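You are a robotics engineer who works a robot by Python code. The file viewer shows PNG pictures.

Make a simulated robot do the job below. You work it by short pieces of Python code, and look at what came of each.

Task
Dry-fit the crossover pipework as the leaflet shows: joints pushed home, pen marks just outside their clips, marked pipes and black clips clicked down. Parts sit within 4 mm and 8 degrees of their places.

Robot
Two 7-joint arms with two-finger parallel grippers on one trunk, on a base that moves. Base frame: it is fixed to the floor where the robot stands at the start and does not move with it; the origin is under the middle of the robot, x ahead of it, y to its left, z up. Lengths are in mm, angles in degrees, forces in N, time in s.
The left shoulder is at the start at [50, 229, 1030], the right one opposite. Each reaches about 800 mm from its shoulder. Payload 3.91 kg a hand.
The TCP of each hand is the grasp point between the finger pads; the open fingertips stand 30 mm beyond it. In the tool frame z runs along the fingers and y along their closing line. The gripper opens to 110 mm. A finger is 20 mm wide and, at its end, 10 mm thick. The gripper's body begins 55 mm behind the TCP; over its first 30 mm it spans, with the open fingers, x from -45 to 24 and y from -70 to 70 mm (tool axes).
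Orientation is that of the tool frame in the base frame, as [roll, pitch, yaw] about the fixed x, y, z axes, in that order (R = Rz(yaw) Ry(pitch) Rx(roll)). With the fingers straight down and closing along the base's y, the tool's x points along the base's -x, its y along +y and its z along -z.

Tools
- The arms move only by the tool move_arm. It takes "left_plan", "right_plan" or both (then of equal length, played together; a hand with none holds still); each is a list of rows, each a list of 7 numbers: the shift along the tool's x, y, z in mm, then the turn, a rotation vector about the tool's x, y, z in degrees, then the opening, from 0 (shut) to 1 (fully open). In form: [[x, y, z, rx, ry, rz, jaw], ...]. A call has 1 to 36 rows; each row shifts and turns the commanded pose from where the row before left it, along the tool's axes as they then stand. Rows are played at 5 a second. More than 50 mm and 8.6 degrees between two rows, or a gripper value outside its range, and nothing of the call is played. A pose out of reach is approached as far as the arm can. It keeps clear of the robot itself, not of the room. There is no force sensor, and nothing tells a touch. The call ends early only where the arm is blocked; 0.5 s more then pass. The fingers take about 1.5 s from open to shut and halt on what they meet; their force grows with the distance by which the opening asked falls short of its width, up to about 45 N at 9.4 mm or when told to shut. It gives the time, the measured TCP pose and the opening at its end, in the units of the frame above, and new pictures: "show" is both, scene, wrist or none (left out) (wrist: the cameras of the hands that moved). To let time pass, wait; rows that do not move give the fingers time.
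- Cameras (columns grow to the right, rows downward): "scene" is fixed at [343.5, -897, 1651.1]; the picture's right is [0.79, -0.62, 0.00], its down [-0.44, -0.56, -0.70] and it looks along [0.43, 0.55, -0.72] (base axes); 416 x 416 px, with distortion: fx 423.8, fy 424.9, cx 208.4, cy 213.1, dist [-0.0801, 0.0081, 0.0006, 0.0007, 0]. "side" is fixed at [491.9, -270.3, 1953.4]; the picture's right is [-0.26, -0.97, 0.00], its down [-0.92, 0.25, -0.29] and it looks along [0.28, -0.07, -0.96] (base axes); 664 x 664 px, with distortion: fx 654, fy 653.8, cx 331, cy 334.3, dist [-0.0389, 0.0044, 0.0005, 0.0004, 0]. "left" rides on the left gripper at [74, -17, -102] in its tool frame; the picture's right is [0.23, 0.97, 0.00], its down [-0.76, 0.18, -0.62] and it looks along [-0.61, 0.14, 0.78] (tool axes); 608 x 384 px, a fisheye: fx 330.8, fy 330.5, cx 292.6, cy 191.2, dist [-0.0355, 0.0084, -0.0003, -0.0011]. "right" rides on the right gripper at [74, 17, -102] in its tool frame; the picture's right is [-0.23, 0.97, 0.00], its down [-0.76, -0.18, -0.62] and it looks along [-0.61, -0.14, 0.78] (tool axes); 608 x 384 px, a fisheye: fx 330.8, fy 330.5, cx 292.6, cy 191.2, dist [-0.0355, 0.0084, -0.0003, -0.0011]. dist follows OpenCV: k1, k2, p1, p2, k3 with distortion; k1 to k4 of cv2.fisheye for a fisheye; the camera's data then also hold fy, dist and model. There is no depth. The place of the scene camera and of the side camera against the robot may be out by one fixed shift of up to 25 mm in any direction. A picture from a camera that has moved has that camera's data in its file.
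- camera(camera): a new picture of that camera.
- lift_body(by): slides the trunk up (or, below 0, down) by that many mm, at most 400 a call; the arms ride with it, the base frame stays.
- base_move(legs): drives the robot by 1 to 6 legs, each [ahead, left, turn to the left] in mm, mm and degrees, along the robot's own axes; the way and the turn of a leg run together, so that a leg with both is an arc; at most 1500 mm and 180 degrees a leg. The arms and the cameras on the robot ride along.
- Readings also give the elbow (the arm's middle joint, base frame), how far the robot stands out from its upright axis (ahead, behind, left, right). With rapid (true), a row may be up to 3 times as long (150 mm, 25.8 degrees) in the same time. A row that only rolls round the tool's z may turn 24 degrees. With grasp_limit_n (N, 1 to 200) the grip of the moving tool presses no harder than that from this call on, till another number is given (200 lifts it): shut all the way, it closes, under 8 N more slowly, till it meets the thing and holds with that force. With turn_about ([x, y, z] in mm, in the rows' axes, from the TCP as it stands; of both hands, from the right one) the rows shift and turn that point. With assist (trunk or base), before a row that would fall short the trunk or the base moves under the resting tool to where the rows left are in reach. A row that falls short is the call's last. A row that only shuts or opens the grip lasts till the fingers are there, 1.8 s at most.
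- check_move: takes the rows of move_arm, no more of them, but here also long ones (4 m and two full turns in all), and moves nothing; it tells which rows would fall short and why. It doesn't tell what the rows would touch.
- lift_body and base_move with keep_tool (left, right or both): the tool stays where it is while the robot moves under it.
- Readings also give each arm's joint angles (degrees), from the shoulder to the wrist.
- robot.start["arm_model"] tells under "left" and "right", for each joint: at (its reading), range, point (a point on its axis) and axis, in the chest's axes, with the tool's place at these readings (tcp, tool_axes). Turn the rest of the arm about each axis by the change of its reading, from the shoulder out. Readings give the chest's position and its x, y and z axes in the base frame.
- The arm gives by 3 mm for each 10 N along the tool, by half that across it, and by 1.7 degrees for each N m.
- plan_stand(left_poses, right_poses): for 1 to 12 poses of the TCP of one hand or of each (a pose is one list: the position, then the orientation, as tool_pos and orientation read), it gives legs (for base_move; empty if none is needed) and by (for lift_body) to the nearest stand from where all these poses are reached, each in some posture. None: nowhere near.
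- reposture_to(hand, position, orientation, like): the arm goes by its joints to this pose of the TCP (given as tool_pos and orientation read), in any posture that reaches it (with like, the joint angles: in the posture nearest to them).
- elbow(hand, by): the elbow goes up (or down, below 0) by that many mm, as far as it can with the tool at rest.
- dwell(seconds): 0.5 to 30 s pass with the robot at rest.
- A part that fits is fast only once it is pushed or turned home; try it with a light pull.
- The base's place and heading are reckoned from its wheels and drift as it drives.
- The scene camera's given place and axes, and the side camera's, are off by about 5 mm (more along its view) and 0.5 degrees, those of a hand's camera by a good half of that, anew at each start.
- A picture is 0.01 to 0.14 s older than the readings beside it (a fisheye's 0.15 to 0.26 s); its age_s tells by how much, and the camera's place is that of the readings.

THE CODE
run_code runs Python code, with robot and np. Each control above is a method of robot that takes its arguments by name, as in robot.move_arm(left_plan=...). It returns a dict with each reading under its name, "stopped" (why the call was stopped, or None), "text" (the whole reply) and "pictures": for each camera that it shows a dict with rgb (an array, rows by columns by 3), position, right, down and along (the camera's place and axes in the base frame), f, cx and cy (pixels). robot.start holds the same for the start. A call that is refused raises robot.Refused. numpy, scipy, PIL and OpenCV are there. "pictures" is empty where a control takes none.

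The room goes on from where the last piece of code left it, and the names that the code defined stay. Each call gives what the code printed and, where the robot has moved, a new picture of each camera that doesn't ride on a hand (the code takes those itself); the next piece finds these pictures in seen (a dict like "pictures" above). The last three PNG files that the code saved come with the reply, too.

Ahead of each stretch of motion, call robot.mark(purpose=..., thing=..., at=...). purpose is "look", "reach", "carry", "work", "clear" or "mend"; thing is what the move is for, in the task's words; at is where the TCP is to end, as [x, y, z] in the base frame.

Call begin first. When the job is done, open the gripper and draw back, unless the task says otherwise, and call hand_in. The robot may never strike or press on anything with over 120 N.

Request:
begin()

```text
The code runs in /workdir/runs/start0.
t: 0.0
left_tool_pos: [408.6, -82.1, 1096.3]
left_orientation: [180.0, 0.1, 180.0]
left_grip_width: 110.0
left_joint angles: [117.7, -4.7, -77.7, 63.7, -68.2, 109.9, -104.6]
left_elbow: [321.5, 184.3, 1181.5]
right_tool_pos: [305.1, -364.7, 1179.6]
right_orientation: [180.0, -0.1, 179.9]
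right_grip_width: 110.0
right_joint angles: [2.1, 127.9, 33.5, 93.7, -44.8, 115.2, -154.5]
right_elbow: [59.1, -464.8, 1228.1]
trunk travel left (down, up): [-250.0, 253.0]
robot x, y, heading: [-2.1, 2.7, -0.1]
stands out: [454.0, 295.0, 295.0, 539.0]
chest position: [-1.2, -0.9, 1030.1]
chest axes: [[1.0, 0.0, 0.0], [0.0, 1.0, 0.0], [0.0, 0.0, 1.0]]
at 0 s; pictures: scene, side
```

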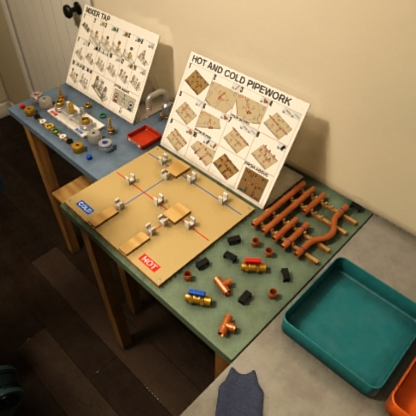

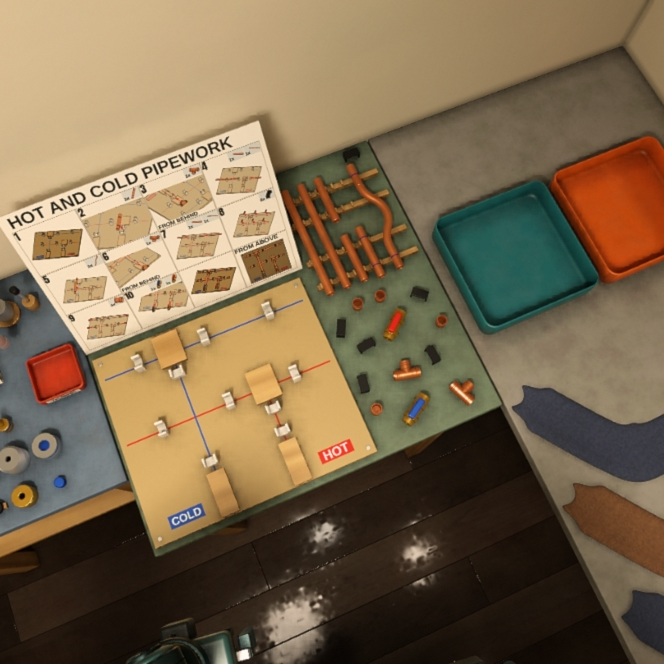

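```python
import numpy as np, cv2
from PIL import Image
print(robot.start.keys())
for k,v in robot.start.items():
    if k not in('pictures',): print(k, v)
for k,p in robot.start['pictures'].items():
    print(k,{a:(b if a!='rgb' else b.shape) for a,b in p.items()})
print([m for m in dir(robot) if not m.startswith('_')])
L=robot.camera(camera='left'); R=robot.camera(camera='right')
print(L.keys())
for r in (L,R):
  for k,p in r['pictures'].items():
    print(k,{a:(b if a!='rgb' else b.shape) for a,b in p.items()})
    Image.fromarray(p['rgb']).resize((1216,768),Image.LANCZOS).save(k+'.png')
```

```text
dict_keys(['stopped', 'text', 't', 'left_tool_pos', 'left_orientation', 'left_grip_width', 'left_joint angles', 'left_elbow', 'right_tool_pos', 'right_orientation', 'right_grip_width', 'right_joint angles', 'right_elbow', 'trunk travel left (down, up)', 'robot x, y, heading', 'stands out', 'chest position', 'chest axes', 'pictures', 'arm_model'])
stopped None
text t: 0.0
left_tool_pos: [408.6, -82.1, 1096.3]
left_orientation: [180.0, 0.1, 180.0]
left_grip_width: 110.0
left_joint angles: [117.7, -4.7, -77.7, 63.7, -68.2, 109.9, -104.6]
left_elbow: [321.5, 184.3, 1181.5]
right_tool_pos: [305.1, -364.7, 1179.6]
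right_orientation: [180.0, -0.1, 179.9]
right_grip_width: 110.0
right_joint angles: [2.1, 127.9, 33.5, 93.7, -44.8, 115.2, -154.5]
right_elbow: [59.1, -464.8, 1228.1]
trunk travel left (down, up): [-250.0, 253.0]
robot x, y, heading: [-2.1, 2.7, -0.1]
stands out: [454.0, 295.0, 295.0, 539.0]
chest position: [-1.2, -0.9, 1030.1]
chest axes: [[1.0, 0.0, 0.0], [0.0, 1.0, 0.0], [0.0, 0.0, 1.0]]
t 0.0
left_tool_pos [408.6, -82.1, 1096.3]
left_orientation [180.0, 0.1, 180.0]
left_grip_width 110.0
left_joint angles [117.7, -4.7, -77.7, 63.7, -68.2, 109.9, -104.6]
left_elbow [321.5, 184.3, 1181.5]
right_tool_pos [305.1, -364.7, 1179.6]
right_orientation [180.0, -0.1, 179.9]
right_grip_width 110.0
right_joint angles [2.1, 127.9, 33.5, 93.7, -44.8, 115.2, -154.5]
right_elbow [59.1, -464.8, 1228.1]
trunk travel left (down, up) [-250.0, 253.0]
robot x, y, heading [-2.1, 2.7, -0.1]
stands out [454.0, 295.0, 295.0, 539.0]
chest position [-1.2, -0.9, 1030.1]
chest axes [[1.0, 0.0, 0.0], [0.0, 1.0, 0.0], [0.0, 0.0, 1.0]]
arm_model {'left': {'at': [117.75, -4.74, -77.67, 63.73, -68.22, 109.93, -104.57], 'range': [[-66.0, 170.0], [-23.0, 147.0], [-147.0, 147.0], [2.0, 144.0], [-164.0, 164.0], [-115.0, 115.0], [-172.0, 172.0]], 'point': [[50.0, 164.6, 0.0], [50.0, 229.0, 0.0], [132.0, 221.3, 43.1], [320.0, 183.9, 146.9], [360.1, 103.7, 186.6], [408.5, -81.8, 256.2], [408.5, -81.9, 201.2]], 'axis': [[0.0, -1.0, 0.0], [-0.4655, 0.0, 0.885], [-0.882, 0.0827, -0.464], [0.4392, -0.2128, -0.8728], [-0.2371, 0.9096, -0.3411], [0.9676, 0.2524, 0.0003], [-0.0004, 0.0002, 1.0]], 'slides': [False, False, False, False, False, False, False], 'tcp': [408.5, -81.9, 66.2], 'tool_axes': [[-1.0, -0.0008, -0.0004], [-0.0008, 1.0, -0.0002], [0.0004, -0.0002, -1.0]]}, 'right': {'at': [2.11, 127.88, 33.51, 93.74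, -44.76, 115.16, -154.48], 'range': [[-66.0, 170.0], [-23.0, 147.0], [-147.0, 147.0], [2.0, 144.0], [-164.0, 164.0], [-115.0, 115.0], [-172.0, 172.0]], 'point': [[50.0, -164.6, 0.0], [50.0, -229.0, 0.0], [47.9, -302.4, 57.1], [59.3, -466.9, 199.5], [138.4, -444.8, 253.2], [305.0, -365.3, 339.9], [305.0, -365.3, 284.9]], 'axis': [[0.0, -1.0, 0.0], [-0.9993, 0.0, -0.0368], [-0.0226, -0.7893, 0.6136], [-0.5759, 0.5119, 0.6374], [0.8169, 0.3896, 0.4252], [-0.4305, 0.9026, 0.0001], [0.0, 0.0001, -1.0]], 'slides': [False, False, False, False, False, False, False], 'tcp': [305.0, -365.3, 149.9], 'tool_axes': [[-1.0, 0.0003, 0.0], [0.0003, 1.0, 0.0001], [0.0, 0.0001, -1.0]]}}
scene {'position': array([ 343.5, -897. , 1651.1]), 'right': array([ 0.7871, -0.6168,  0.    ]), 'down': array([-0.4426, -0.5648, -0.6964]), 'along': array([ 0.4296,  0.5482, -0.7176]), 'f': 423.8, 'cx': 208.4, 'cy': 213.1, 'fy': 424.9, 'dist': array([-0.0801,  0.0081,  0.0006,  0.0007,  0.    ]), 'model': 'radial', 'age_s': 0.039, 'rgb': (416, 416, 3)}
right {'position': array([ 231.7, -347.4, 1282.6]), 'right': array([ 0.2255,  0.9743, -0.001 ]), 'down': array([ 0.7621, -0.1758,  0.6233]), 'along': array([ 0.6069, -0.1413, -0.7821]), 'f': 330.8, 'cx': 292.6, 'cy': 191.2, 'fy': 330.5, 'dist': array([-0.0355,  0.0084, -0.0003, -0.0011]), 'model': 'fisheye', 'age_s': 0.179, 'rgb': (384, 608, 3)}
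left {'position': array([ 336.2,  -97.5, 1199.3]), 'right': array([-2.273e-01,  9.739e-01,  6.000e-04]), 'down': array([0.7605, 0.1771, 0.6246]), 'along': array([ 0.6082,  0.1424, -0.7809]), 'f': 330.8, 'cx': 292.6, 'cy': 191.2, 'fy': 330.5, 'dist': array([-0.0355,  0.0084, -0.0003, -0.0011]), 'model': 'fisheye', 'age_s': 0.2, 'rgb': (384, 608, 3)}
side {'position': array([ 491.9, -270.3, 1953.4]), 'right': array([-0.2582, -0.9661,  0.    ]), 'down': array([-0.9249,  0.2472, -0.2887]), 'along': array([ 0.2789, -0.0746, -0.9574]), 'f': 654.0, 'cx': 331.0, 'cy': 334.3, 'fy': 653.8, 'dist': array([-0.0389,  0.0044,  0.0005,  0.0004,  0.    ]), 'model': 'radial', 'age_s': 0.032, 'rgb': (664, 664, 3)}
['Refused', 'start']
dict_keys(['stopped', 'text', 'taken', 'pictures'])
left {'position': array([ 336.2,  -97.5, 1199.3]), 'right': array([-2.273e-01,  9.739e-01,  6.000e-04]), 'down': array([0.7605, 0.1771, 0.6246]), 'along': array([ 0.6082,  0.1424, -0.7809]), 'f': 330.8, 'cx': 292.6, 'cy': 191.2, 'fy': 330.5, 'dist': array([-0.0355,  0.0084, -0.0003, -0.0011]), 'model': 'fisheye', 'age_s': 0.2, 'rgb': (384, 608, 3)}
right {'position': array([ 231.7, -347.4, 1282.6]), 'right': array([ 0.2255,  0.9743, -0.001 ]), 'down': array([ 0.7621, -0.1758,  0.6233]), 'along': array([ 0.6069, -0.1413, -0.7821]), 'f': 330.8, 'cx': 292.6, 'cy': 191.2, 'fy': 330.5, 'dist': array([-0.0355,  0.0084, -0.0003, -0.0011]), 'model': 'fisheye', 'age_s': 0.179, 'rgb': (384, 608, 3)}
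at 0 s; pictures: left.png, right.png
```

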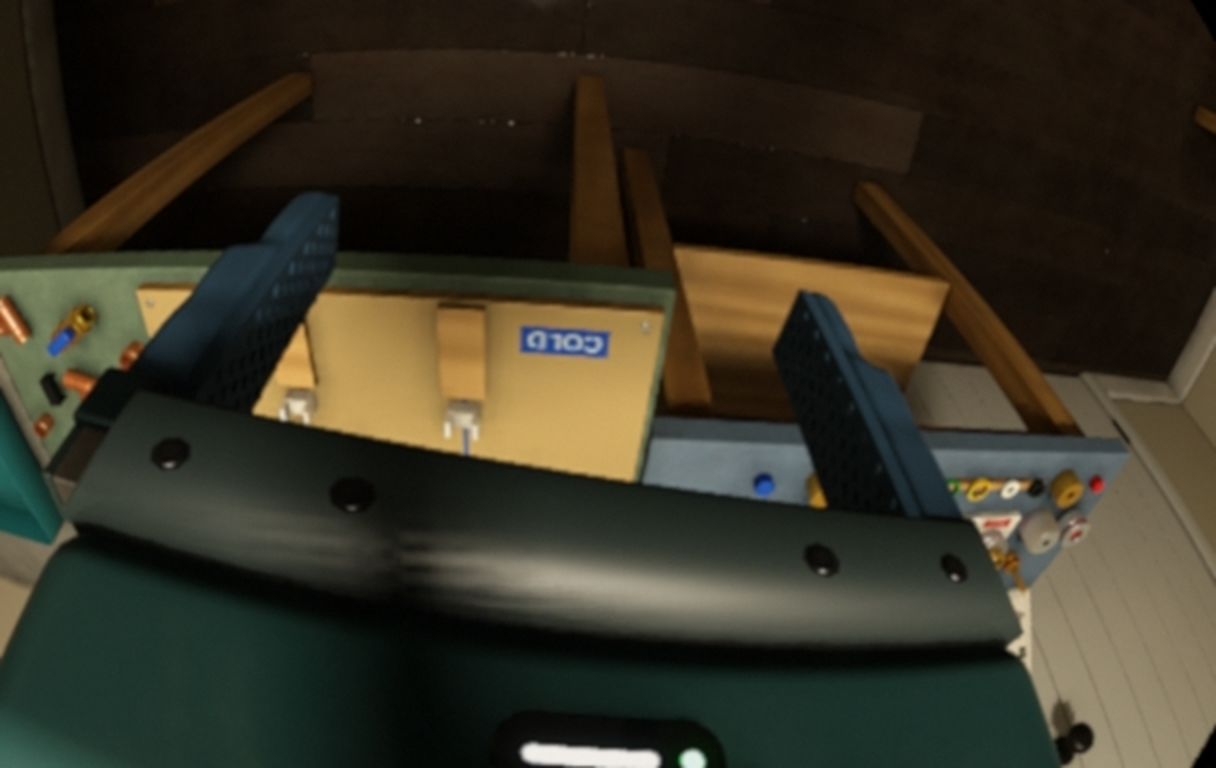

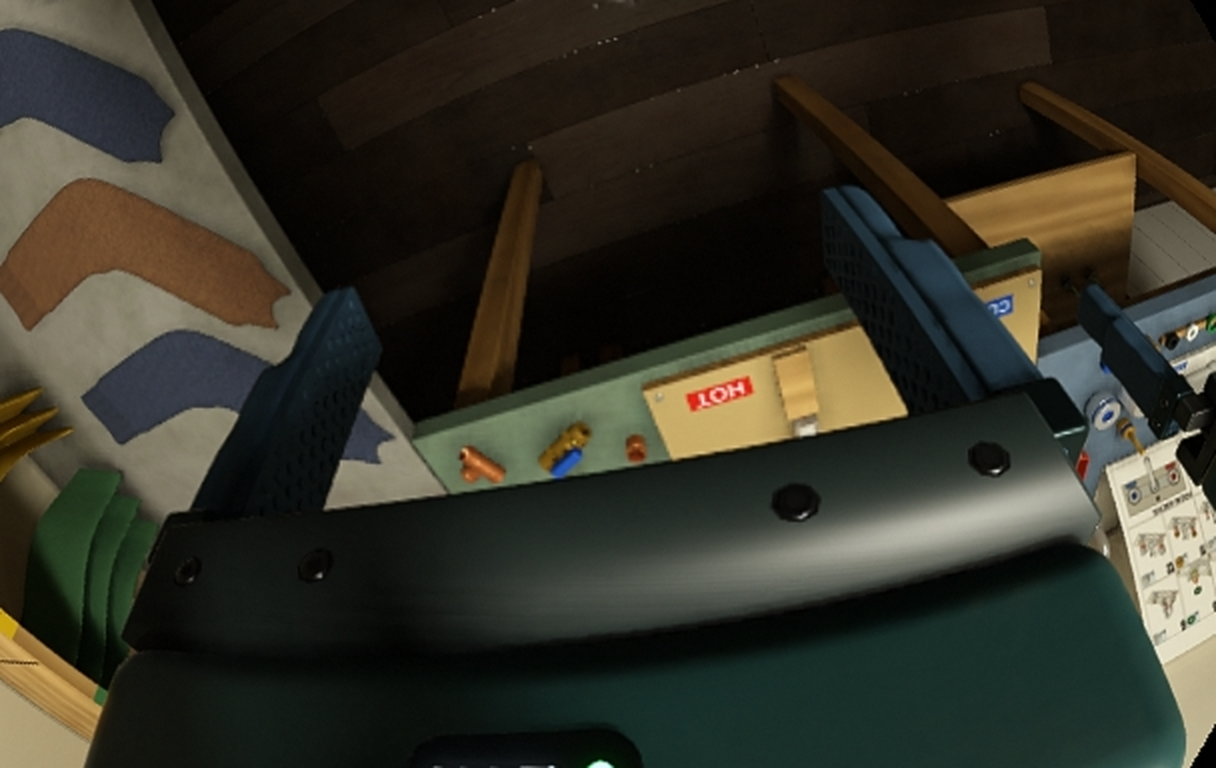

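```python
def avg(cam,n=6):
    ims=[robot.camera(camera=cam)['pictures'][cam] for i in range(n)]
    p=dict(ims[0]); p['rgb']=np.mean([i['rgb'].astype(float) for i in ims],0).round().astype(np.uint8)
    print('diff',np.abs(ims[0]['rgb'].astype(float)-ims[1]['rgb']).mean())
    return p
S0=avg('side'); C0=avg('scene')
def crop(p,x0,y0,x1,y1,s,name):
    im=Image.fromarray(p['rgb'] if isinstance(p,dict) else p).crop((x0,y0,x1,y1)).resize((int((x1-x0)*s),int((y1-y0)*s)),Image.BICUBIC); im.save(name); return im
crop(S0,0,110,310,360,4.5,'a.png')
crop(S0,270,130,510,450,4,'b.png')
crop(S0,80,270,390,560,4,'c.png')
```

```text
diff 0.798242669473073
diff 0.8193860176282052
at 0 s; pictures: a.png, b.png, c.png
```

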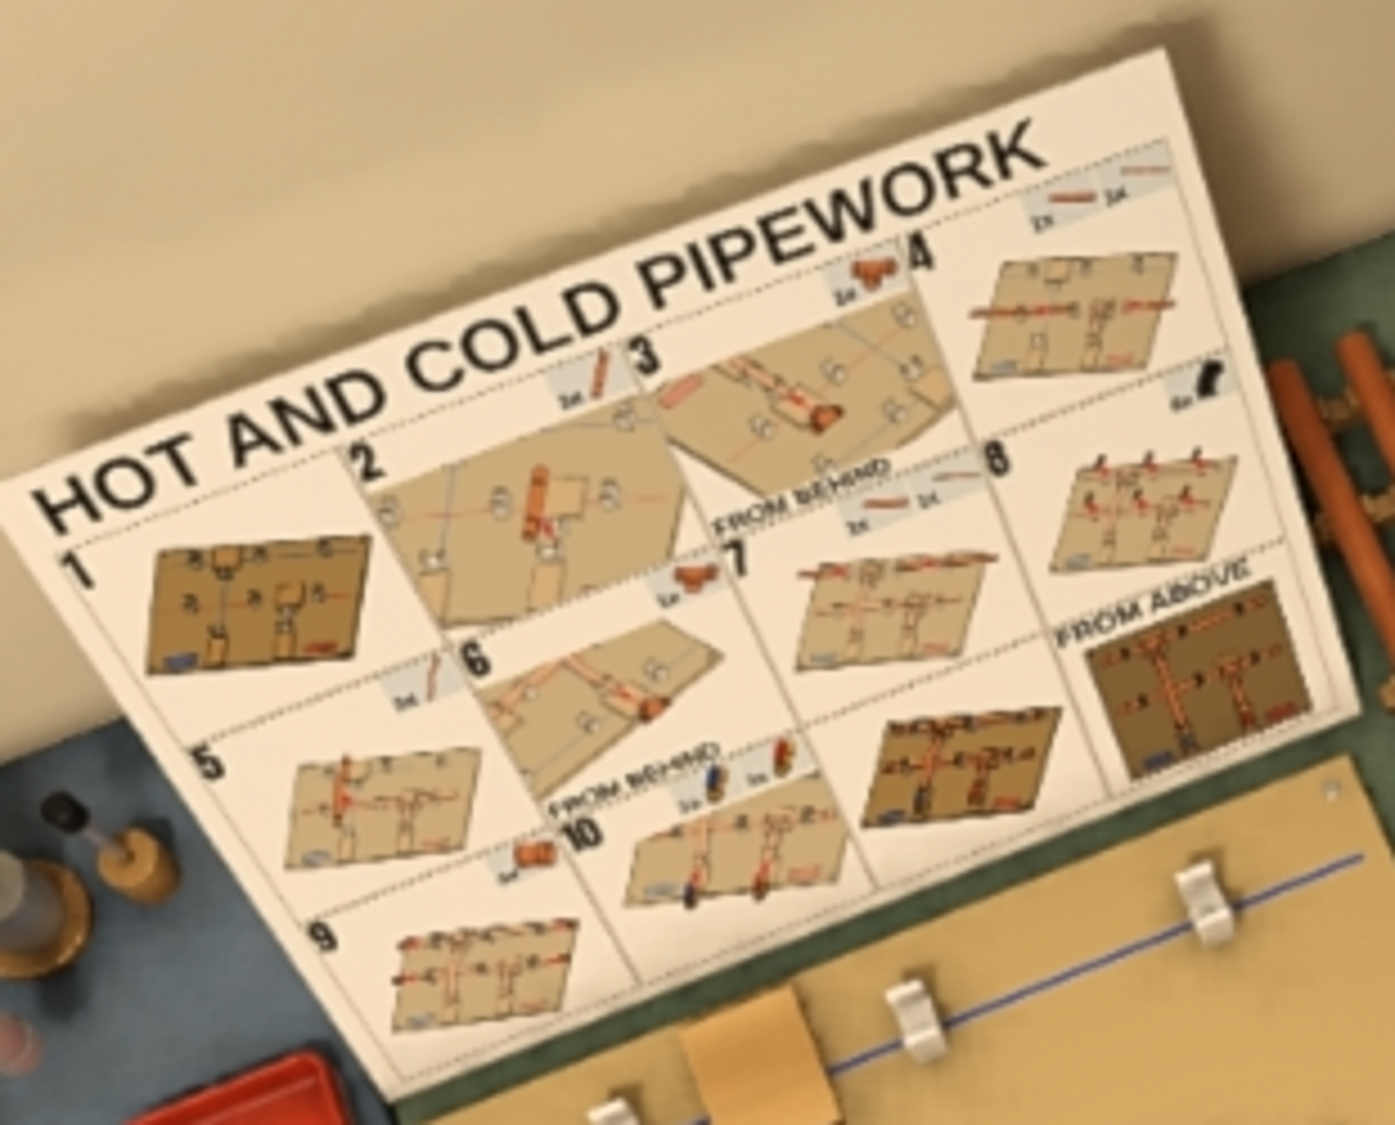

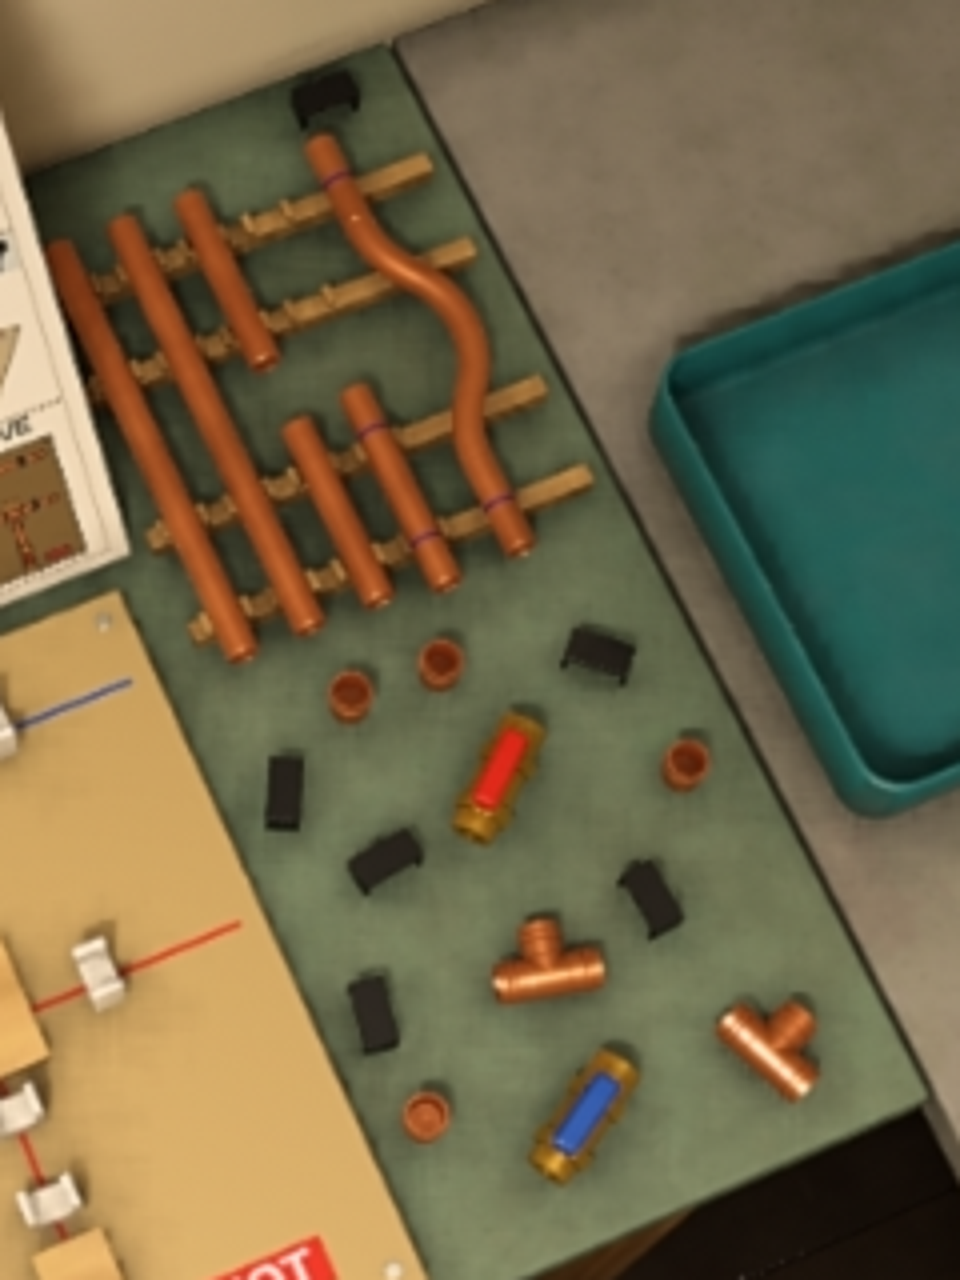

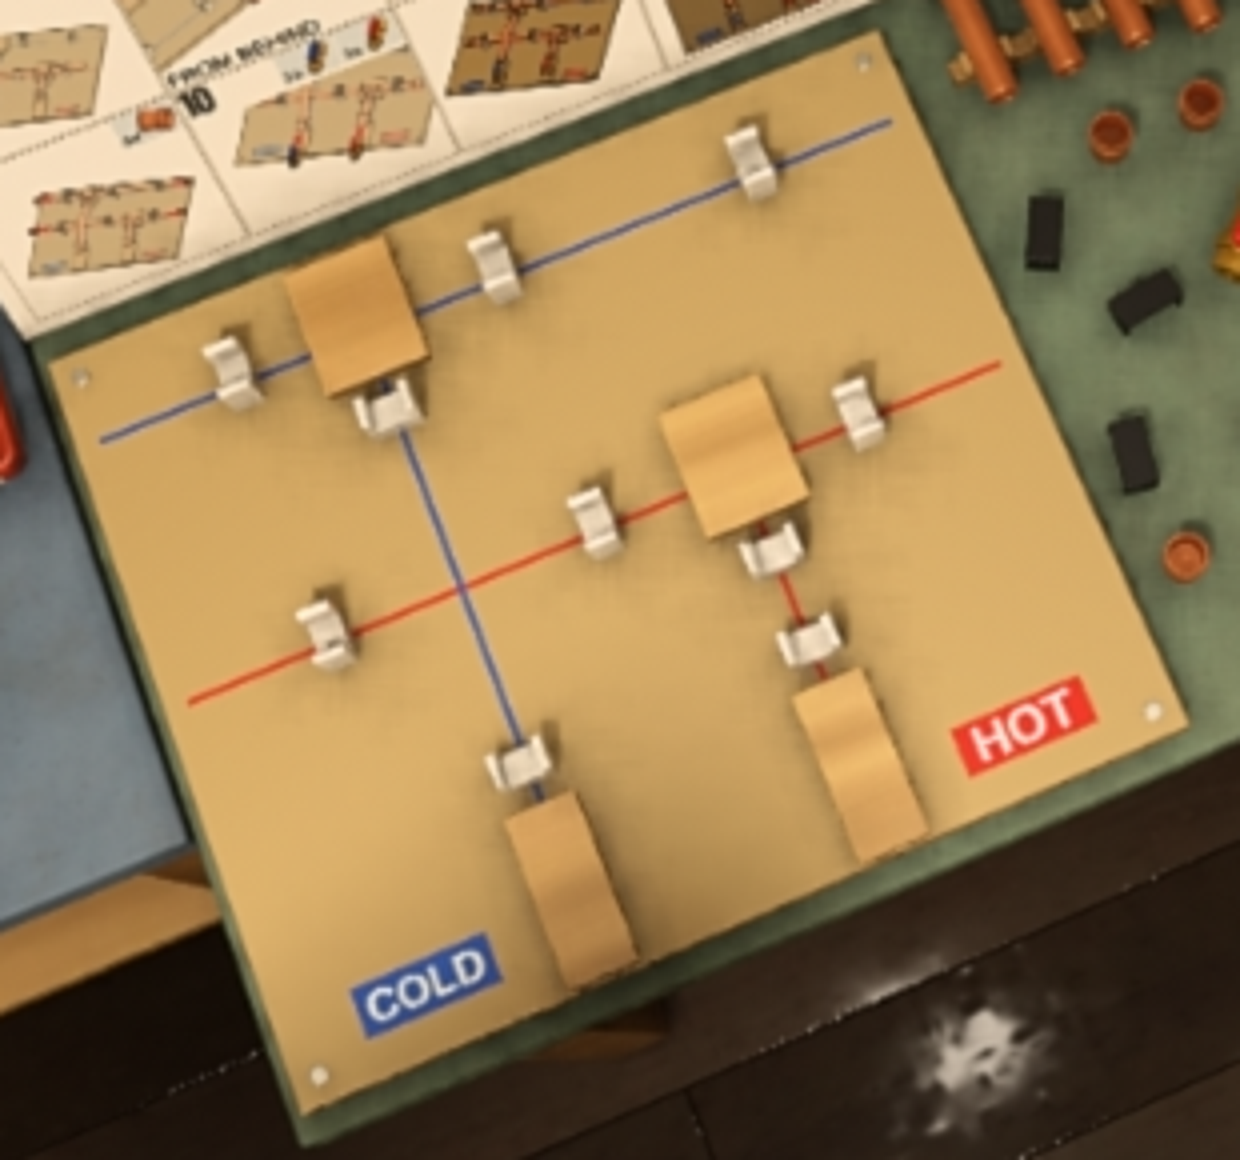

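```python
from scipy.spatial.transform import Rotation as Rot
from scipy.optimize import least_squares
np.set_printoptions(precision=1,suppress=True,linewidth=160)
def camR(p):
    M=np.array([p['right'],p['down'],p['along']],float)
    u,s,vt=np.linalg.svd(M); return u@vt
def K(p): return np.array([[p['f'],0,p['cx']],[0,p.get('fy',p['f']),p['cy']],[0,0,1.]])
def proj(p,X):
    X=np.atleast_2d(np.array(X,float)); c=(X-p['position'])@camR(p).T
    if p['model']=='fisheye':
        r=np.hypot(c[:,0],c[:,1]); th=np.arctan2(r,c[:,2]); k=p['dist']
        td=th*(1+k[0]*th**2+k[1]*th**4+k[2]*th**6+k[3]*th**8)
        s=td/np.maximum(r,1e-9)
        return np.stack([p['f']*c[:,0]*s+p['cx'],p['fy']*c[:,1]*s+p['cy']],1)
    x=c[:,0]/c[:,2]; y=c[:,1]/c[:,2]; r2=x*x+y*y; k1,k2,p1,p2,k3=p['dist']
    g=1+k1*r2+k2*r2**2+k3*r2**3
    xd=x*g+2*p1*x*y+p2*(r2+2*x*x); yd=y*g+p1*(r2+2*y*y)+2*p2*x*y
    return np.stack([p['f']*xd+p['cx'],p['fy']*yd+p['cy']],1)
def ray(p,uv):
    uv=np.atleast_2d(np.array(uv,float))
    if p['model']=='fisheye':
        x=(uv[:,0]-p['cx'])/p['f']; y=(uv[:,1]-p['cy'])/p['fy']; td=np.hypot(x,y); th=td.copy(); k=p['dist']
        for i in range(20): th=td/(1+k[0]*th**2+k[1]*th**4+k[2]*th**6+k[3]*th**8)
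        s=np.sin(th)/np.maximum(td,1e-9); d=np.stack([x*s,y*s,np.cos(th)],1)
    else:
        n=cv2.undistortPoints(uv.reshape(-1,1,2),K(p),np.array(p['dist'],float)).reshape(-1,2)
        d=np.c_[n,np.ones(len(n))]; d/=np.linalg.norm(d,axis=1)[:,None]
    return d@camR(p)
def onz(p,uv,z):
    d=ray(p,uv); t=(z-p['position'][2])/d[:,2]; return p['position']+d*t[:,None]
def tri(obs):
    A=np.zeros((3,3)); b=np.zeros(3)
    for p,uv in obs:
        d=ray(p,uv)[0]; M=np.eye(3)-np.outer(d,d); A+=M; b+=M@p['position']
    X=np.linalg.solve(A,b)
    return X,[ (proj(p,X)[0]-uv).round(1) for p,uv in obs]
L0=avg('left'); R0=avg('right')
crop(C0,50,130,270,300,6,'a.png')
crop(C0,160,160,380,370,6,'b.png')
crop(C0,150,40,320,220,7,'c.png')
```

```text
diff 3.0736333835891814
diff 3.4924444901315788
at 0 s; pictures: a.png, b.png, c.png
```

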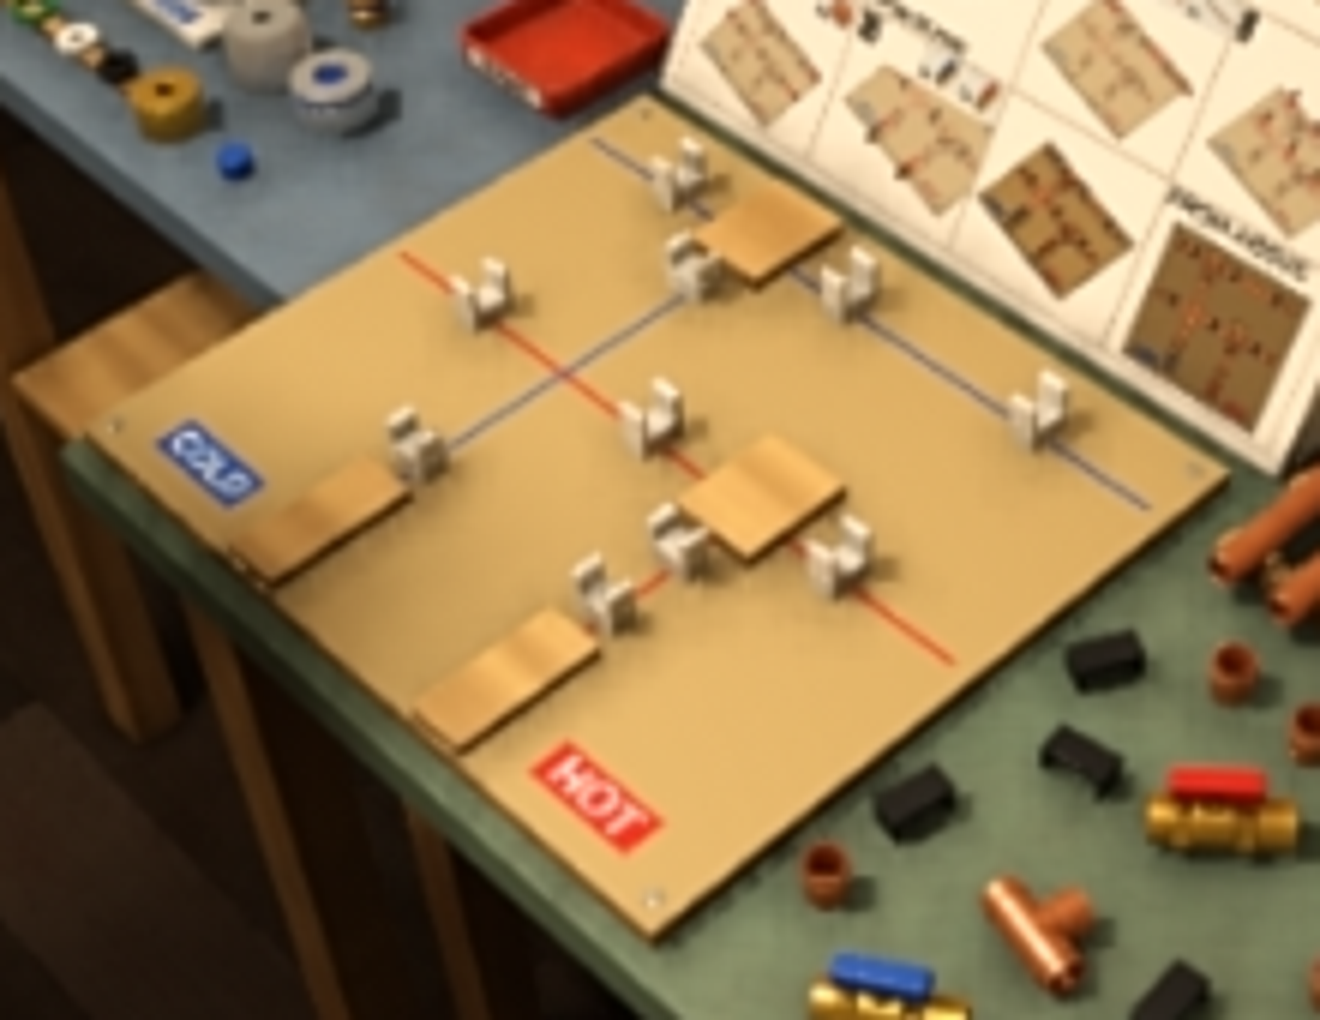

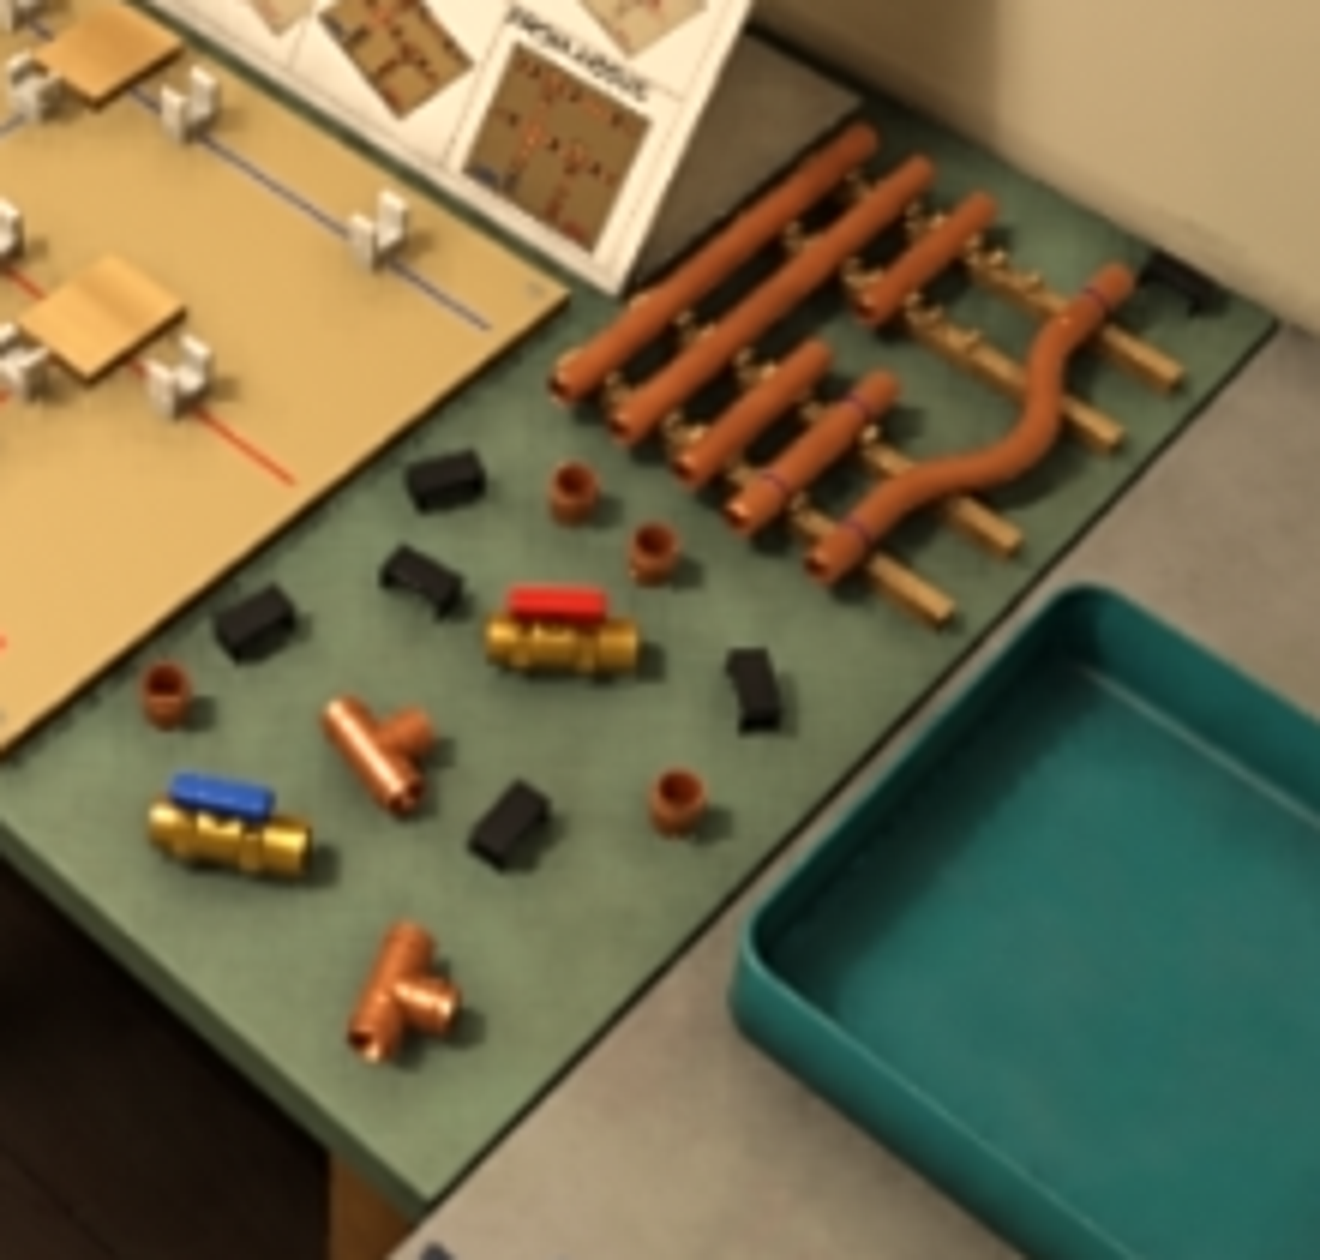

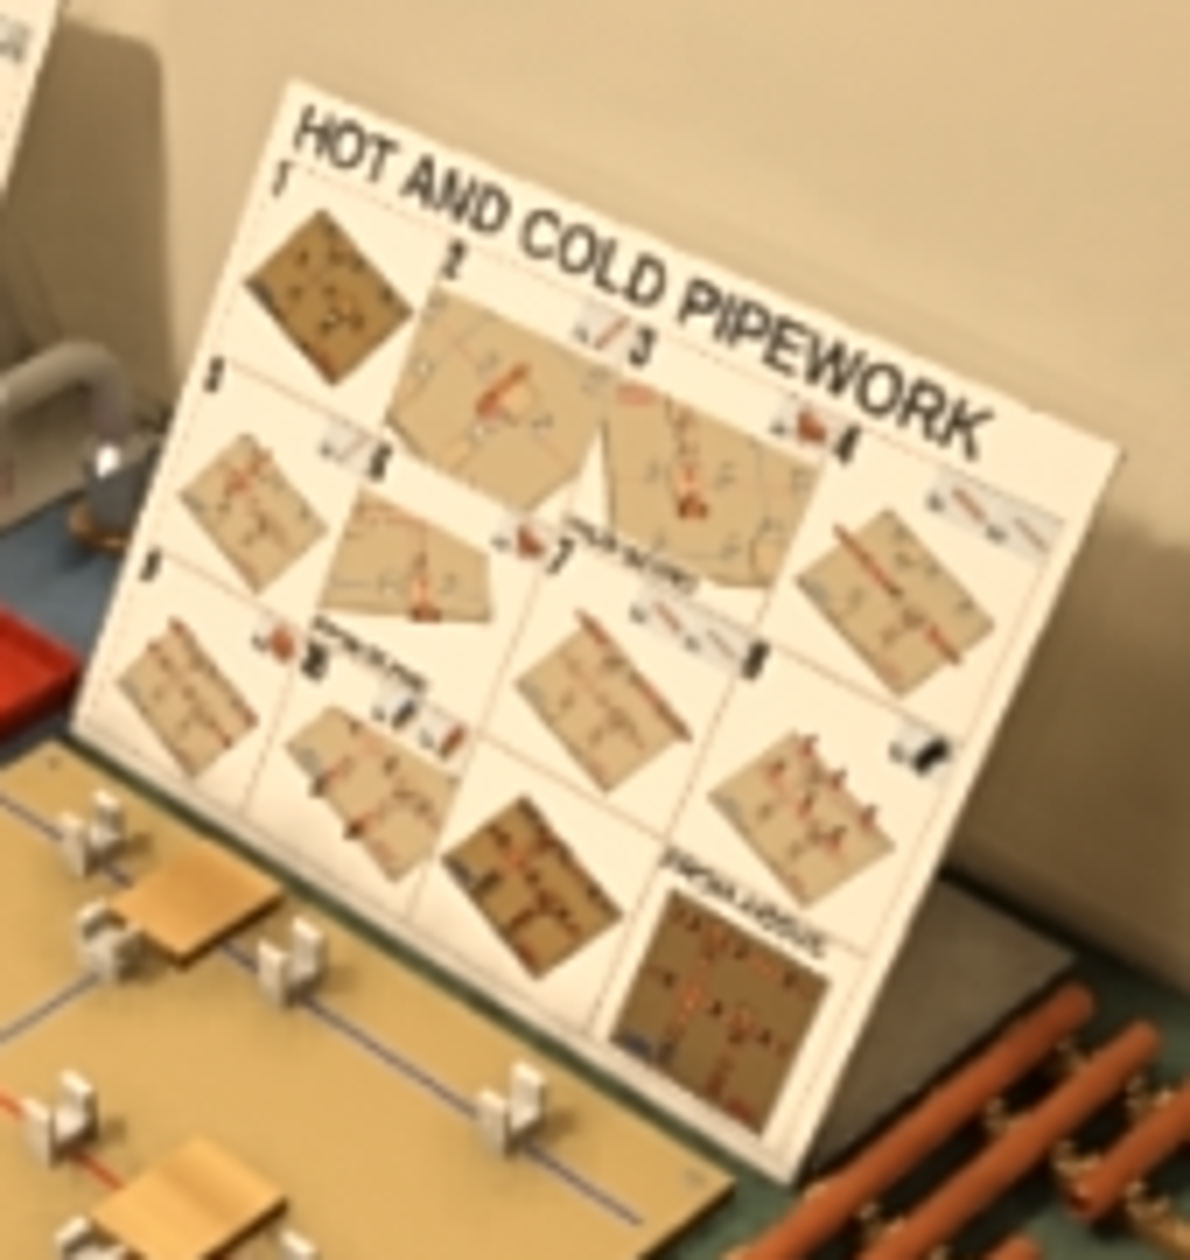

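```python
def cu(x0,y0,s): return lambda X,Y: np.array([x0+X/s-.5,y0+Y/s-.5])
s_=cu(80,270,4); c_=cu(50,130,6); h_=cu(0,0,2)
F={'sFL':(s_(82,378),c_(646,115)),'sFR':(s_(864,62),c_(1195,468)),'sNR':(s_(1153,712),c_(654,898)),'sNL':(s_(319,1075),c_(116,424)),
'bL':(s_(101,441),c_(592,139)),'bR':(s_(891,121),c_(1149,508)),'rL':(s_(189,703),c_(402,253)),'rR':(s_(1000,364),c_(954,663)),'X':(s_(461,588),c_(566,373)),
'cFL':(s_(49,363),c_(645,93)),'cFR':(s_(878,31),c_(1229,474)),'cNR':(s_(1189,724),c_(652,934)),'cNL':(s_(303,1113),c_(82,428))}
for k,(a,b) in F.items(): print(k,*tri([(S0,a),(C0,b)]))
print(tri([(L0,h_(646,327)),(R0,h_(1031,283))]))
print(tri([(L0,h_(150,303)),(R0,h_(658,398))]))
crop(L0,0,110,360,260,4,'a.png');crop(R0,190,100,550,260,4,'b.png')
```

```text
sFL [875.4  51.3 833.4] [array([ 0.3, -2.6]), array([-1.3,  0.5])]
sFR [ 930.8 -320.6  830.3] [array([ 0.3, -1.9]), array([-1.2,  0.5])]
sNR [ 608.9 -366.6  829.1] [array([ 0. , -0.5]), array([-0.3,  0.1])]
sNL [554.1   4.5 837.1] [array([ 0. , -1.1]), array([-0.6,  0.2])]
bL [841.8  47.2 837.1] [array([ 0.2, -1.5]), array([-0.8,  0.3])]
bR [ 899.8 -325.4  828.1] [array([ 0.2, -1.6]), array([-1. ,  0.4])]
rL [719.   29.6 836.2] [array([ 0.1, -1.6]), array([-0.9,  0.3])]
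rR [ 775.2 -343.5  828.6] [array([ 0.1, -1.1]), array([-0.7,  0.3])]
X [738.3 -92.6 833.5] [array([ 0.1, -1.6]), array([-0.9,  0.3])]
cFL [884.1  63.7 836.7] [array([ 0.2, -2.1]), array([-1.1,  0.4])]
cFR [ 944.6 -330.4  826.2] [array([ 0.2, -1.3]), array([-0.8,  0.4])]
cNR [ 599.6 -379.9  828.5] [array([ 0. , -0.2]), array([-0.1,  0.1])]
cNL [541.   14.3 835. ] [array([ 0. , -0.9]), array([-0.5,  0.2])]
(array([558.5,  -3.8, 837.3]), [array([ 1. , -2.6]), array([-0. ,  1.9])])
(array([ 614.5, -370.5,  834.7]), [array([ 0.6, -2.3]), array([0.2, 2. ])])
at 0 s; pictures: a.png, b.png
```

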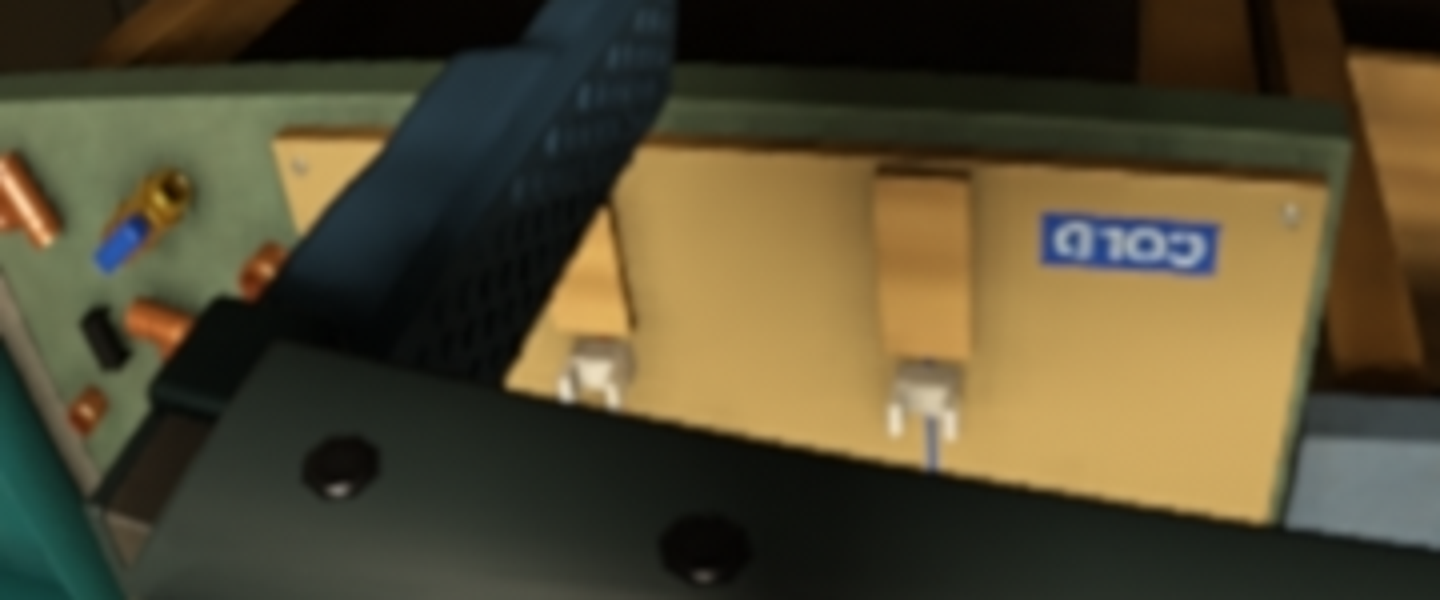

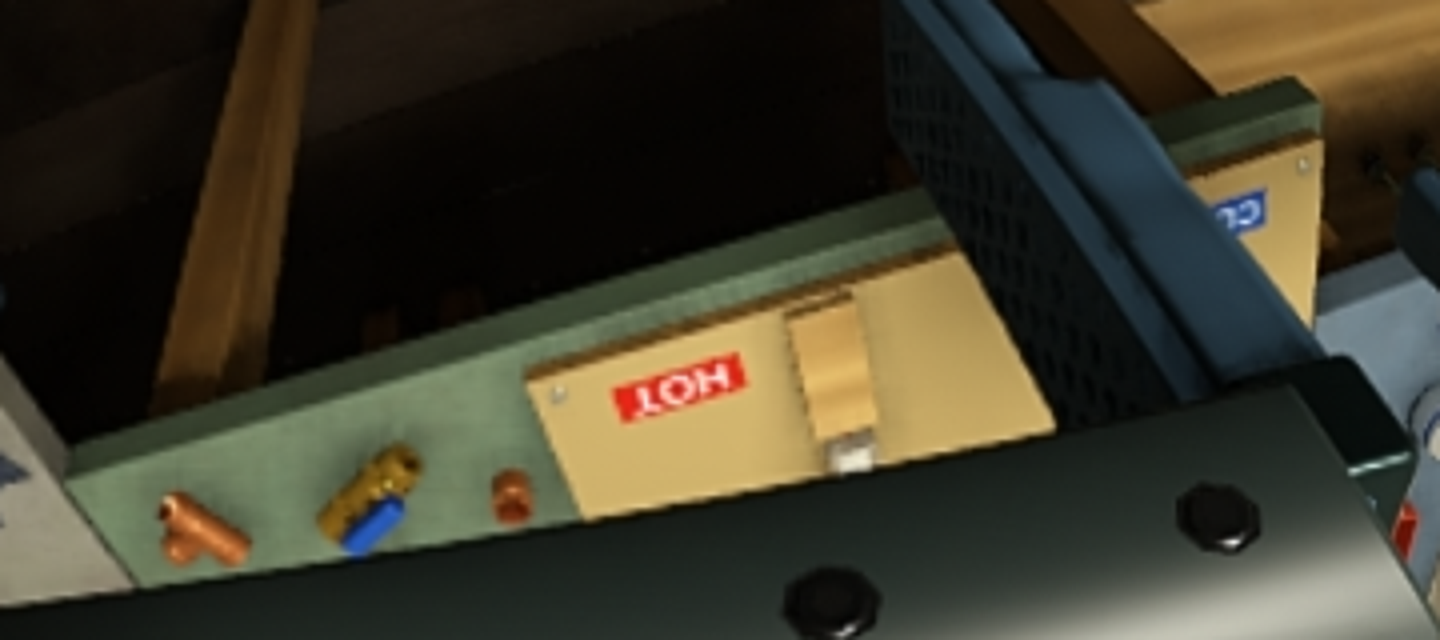

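```python
TH=np.radians(8.5); O=np.array([742.,-160.,835.])
def Bm(th): return np.array([[np.cos(th),-np.sin(th),0],[np.sin(th),np.cos(th),0],[0,0,1]])
def b2w(P): return np.array(P,float)@Bm(TH).T+O
def w2b(X): return (np.array(X,float)-O)@Bm(TH)
from PIL import ImageDraw
def ortho(p,u0,u1,v0,v1,h,s,name=None,grid=50):
    us=np.arange(u1,u0,-1/s); vs=np.arange(v1,v0,-1/s)
    V,U=np.meshgrid(vs,us); X=b2w(np.stack([U.ravel(),V.ravel(),np.full(U.size,h)],1))
    uv=proj(p,X).reshape(U.shape+(2,)).astype(np.float32)
    im=Image.fromarray(cv2.remap(p['rgb'],uv[...,0],uv[...,1],cv2.INTER_CUBIC))
    if grid:
        d=ImageDraw.Draw(im,'RGBA')
        for u in np.arange(np.ceil(u0/grid)*grid,u1,grid): d.line([0,(u1-u)*s,im.width,(u1-u)*s],fill=(0,255,255,70)); d.text((2,(u1-u)*s),'%d'%u,fill=(255,255,255))
        for v in np.arange(np.ceil(v0/grid)*grid,v1,grid): d.line([(v1-v)*s,0,(v1-v)*s,im.height],fill=(0,255,255,70)); d.text(((v1-v)*s+2,2),'%d'%v,fill=(255,255,255))
    if name: im.save(name)
    return im
ortho(S0,-200,200,-220,220,0,3,'a.png',20); ortho(S0,-200,450,-500,-180,0,2.4,'b.png',20)
sb=cu(270,130,4); cb=cu(160,160,6); sa=cu(0,110,4.5); cc=cu(150,40,7)
for k,a,b in [('tabNR',sb(926,1101),cb(428,1197)),('tabFR',sb(391,44),cb(1277,323)),('long1 near',sb(241,656),cb(562,385)),('long2 near',sb(309,628),cb(622,423)),('cross near',sb(518,548),cb(818,563)),('cross mark near',sb(500,505),cb(852,538)),('cross mark far',sb(336,181),cb(1097,300)),
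 ('leafTR',sa(1165,47),cc(1121,450)),('leafBR',sa(1361,712),cc(793,1181)),('leafBL',sa(393,1098),cc(72,725)),('tray',sb(682,350),cb(1088,586))]:
    X,e=tri([(S0,a),(C0,b)]); print(k,X,w2b(X),e)
```

```text
tabNR [ 621.6 -616.8  811. ] [-186.6 -434.   -24. ] [array([ 0. , -0.4]), array([-0.3,  0.1])]
tabFR [1203.6 -537.   809.7] [ 400.8 -441.1  -25.3] [array([ 0.4, -1.6]), array([-1.1,  0.5])]
long1 near [ 896.2 -376.5  836.2] [ 120.5 -236.9    1.2] [array([ 0.3, -1.8]), array([-1.2,  0.5])]
long2 near [ 900.6 -409.8  837.7] [ 120.  -270.5    2.7] [array([ 0.3, -1.8]), array([-1.2,  0.5])]
cross near [ 914.7 -513.9  833.8] [ 118.4 -375.6   -1.2] [array([ 0.3, -1.4]), array([-1. ,  0.4])]
cross mark near [ 938.  -512.4  831.1] [ 141.7 -377.5   -3.9] [array([ 0.2, -1.1]), array([-0.8,  0.3])]
cross mark far [1124.4 -485.7  832.4] [ 330.1 -378.7   -2.6] [array([ 0.6, -2.5]), array([-1.7,  0.8])]
leafTR [1113.4 -320.7 1084.6] [ 343.6 -213.8  249.6] [array([ 0.5, -2.5]), array([-1.4,  0.8])]
leafBR [ 964.7 -341.2  822.5] [ 193.4 -212.1  -12.5] [array([ 0.3, -2.1]), array([-1.3,  0.6])]
leafBL [899.9  71.7 832.5] [190.4 205.8  -2.5] [array([ 0.2, -1.9]), array([-1. ,  0.4])]
tray [ 971.8 -605.3  867.7] [ 161.5 -474.3   32.7] [array([-0.3,  1.2]), array([ 0.9, -0.4])]
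at 0 s; pictures: a.png, b.png
```

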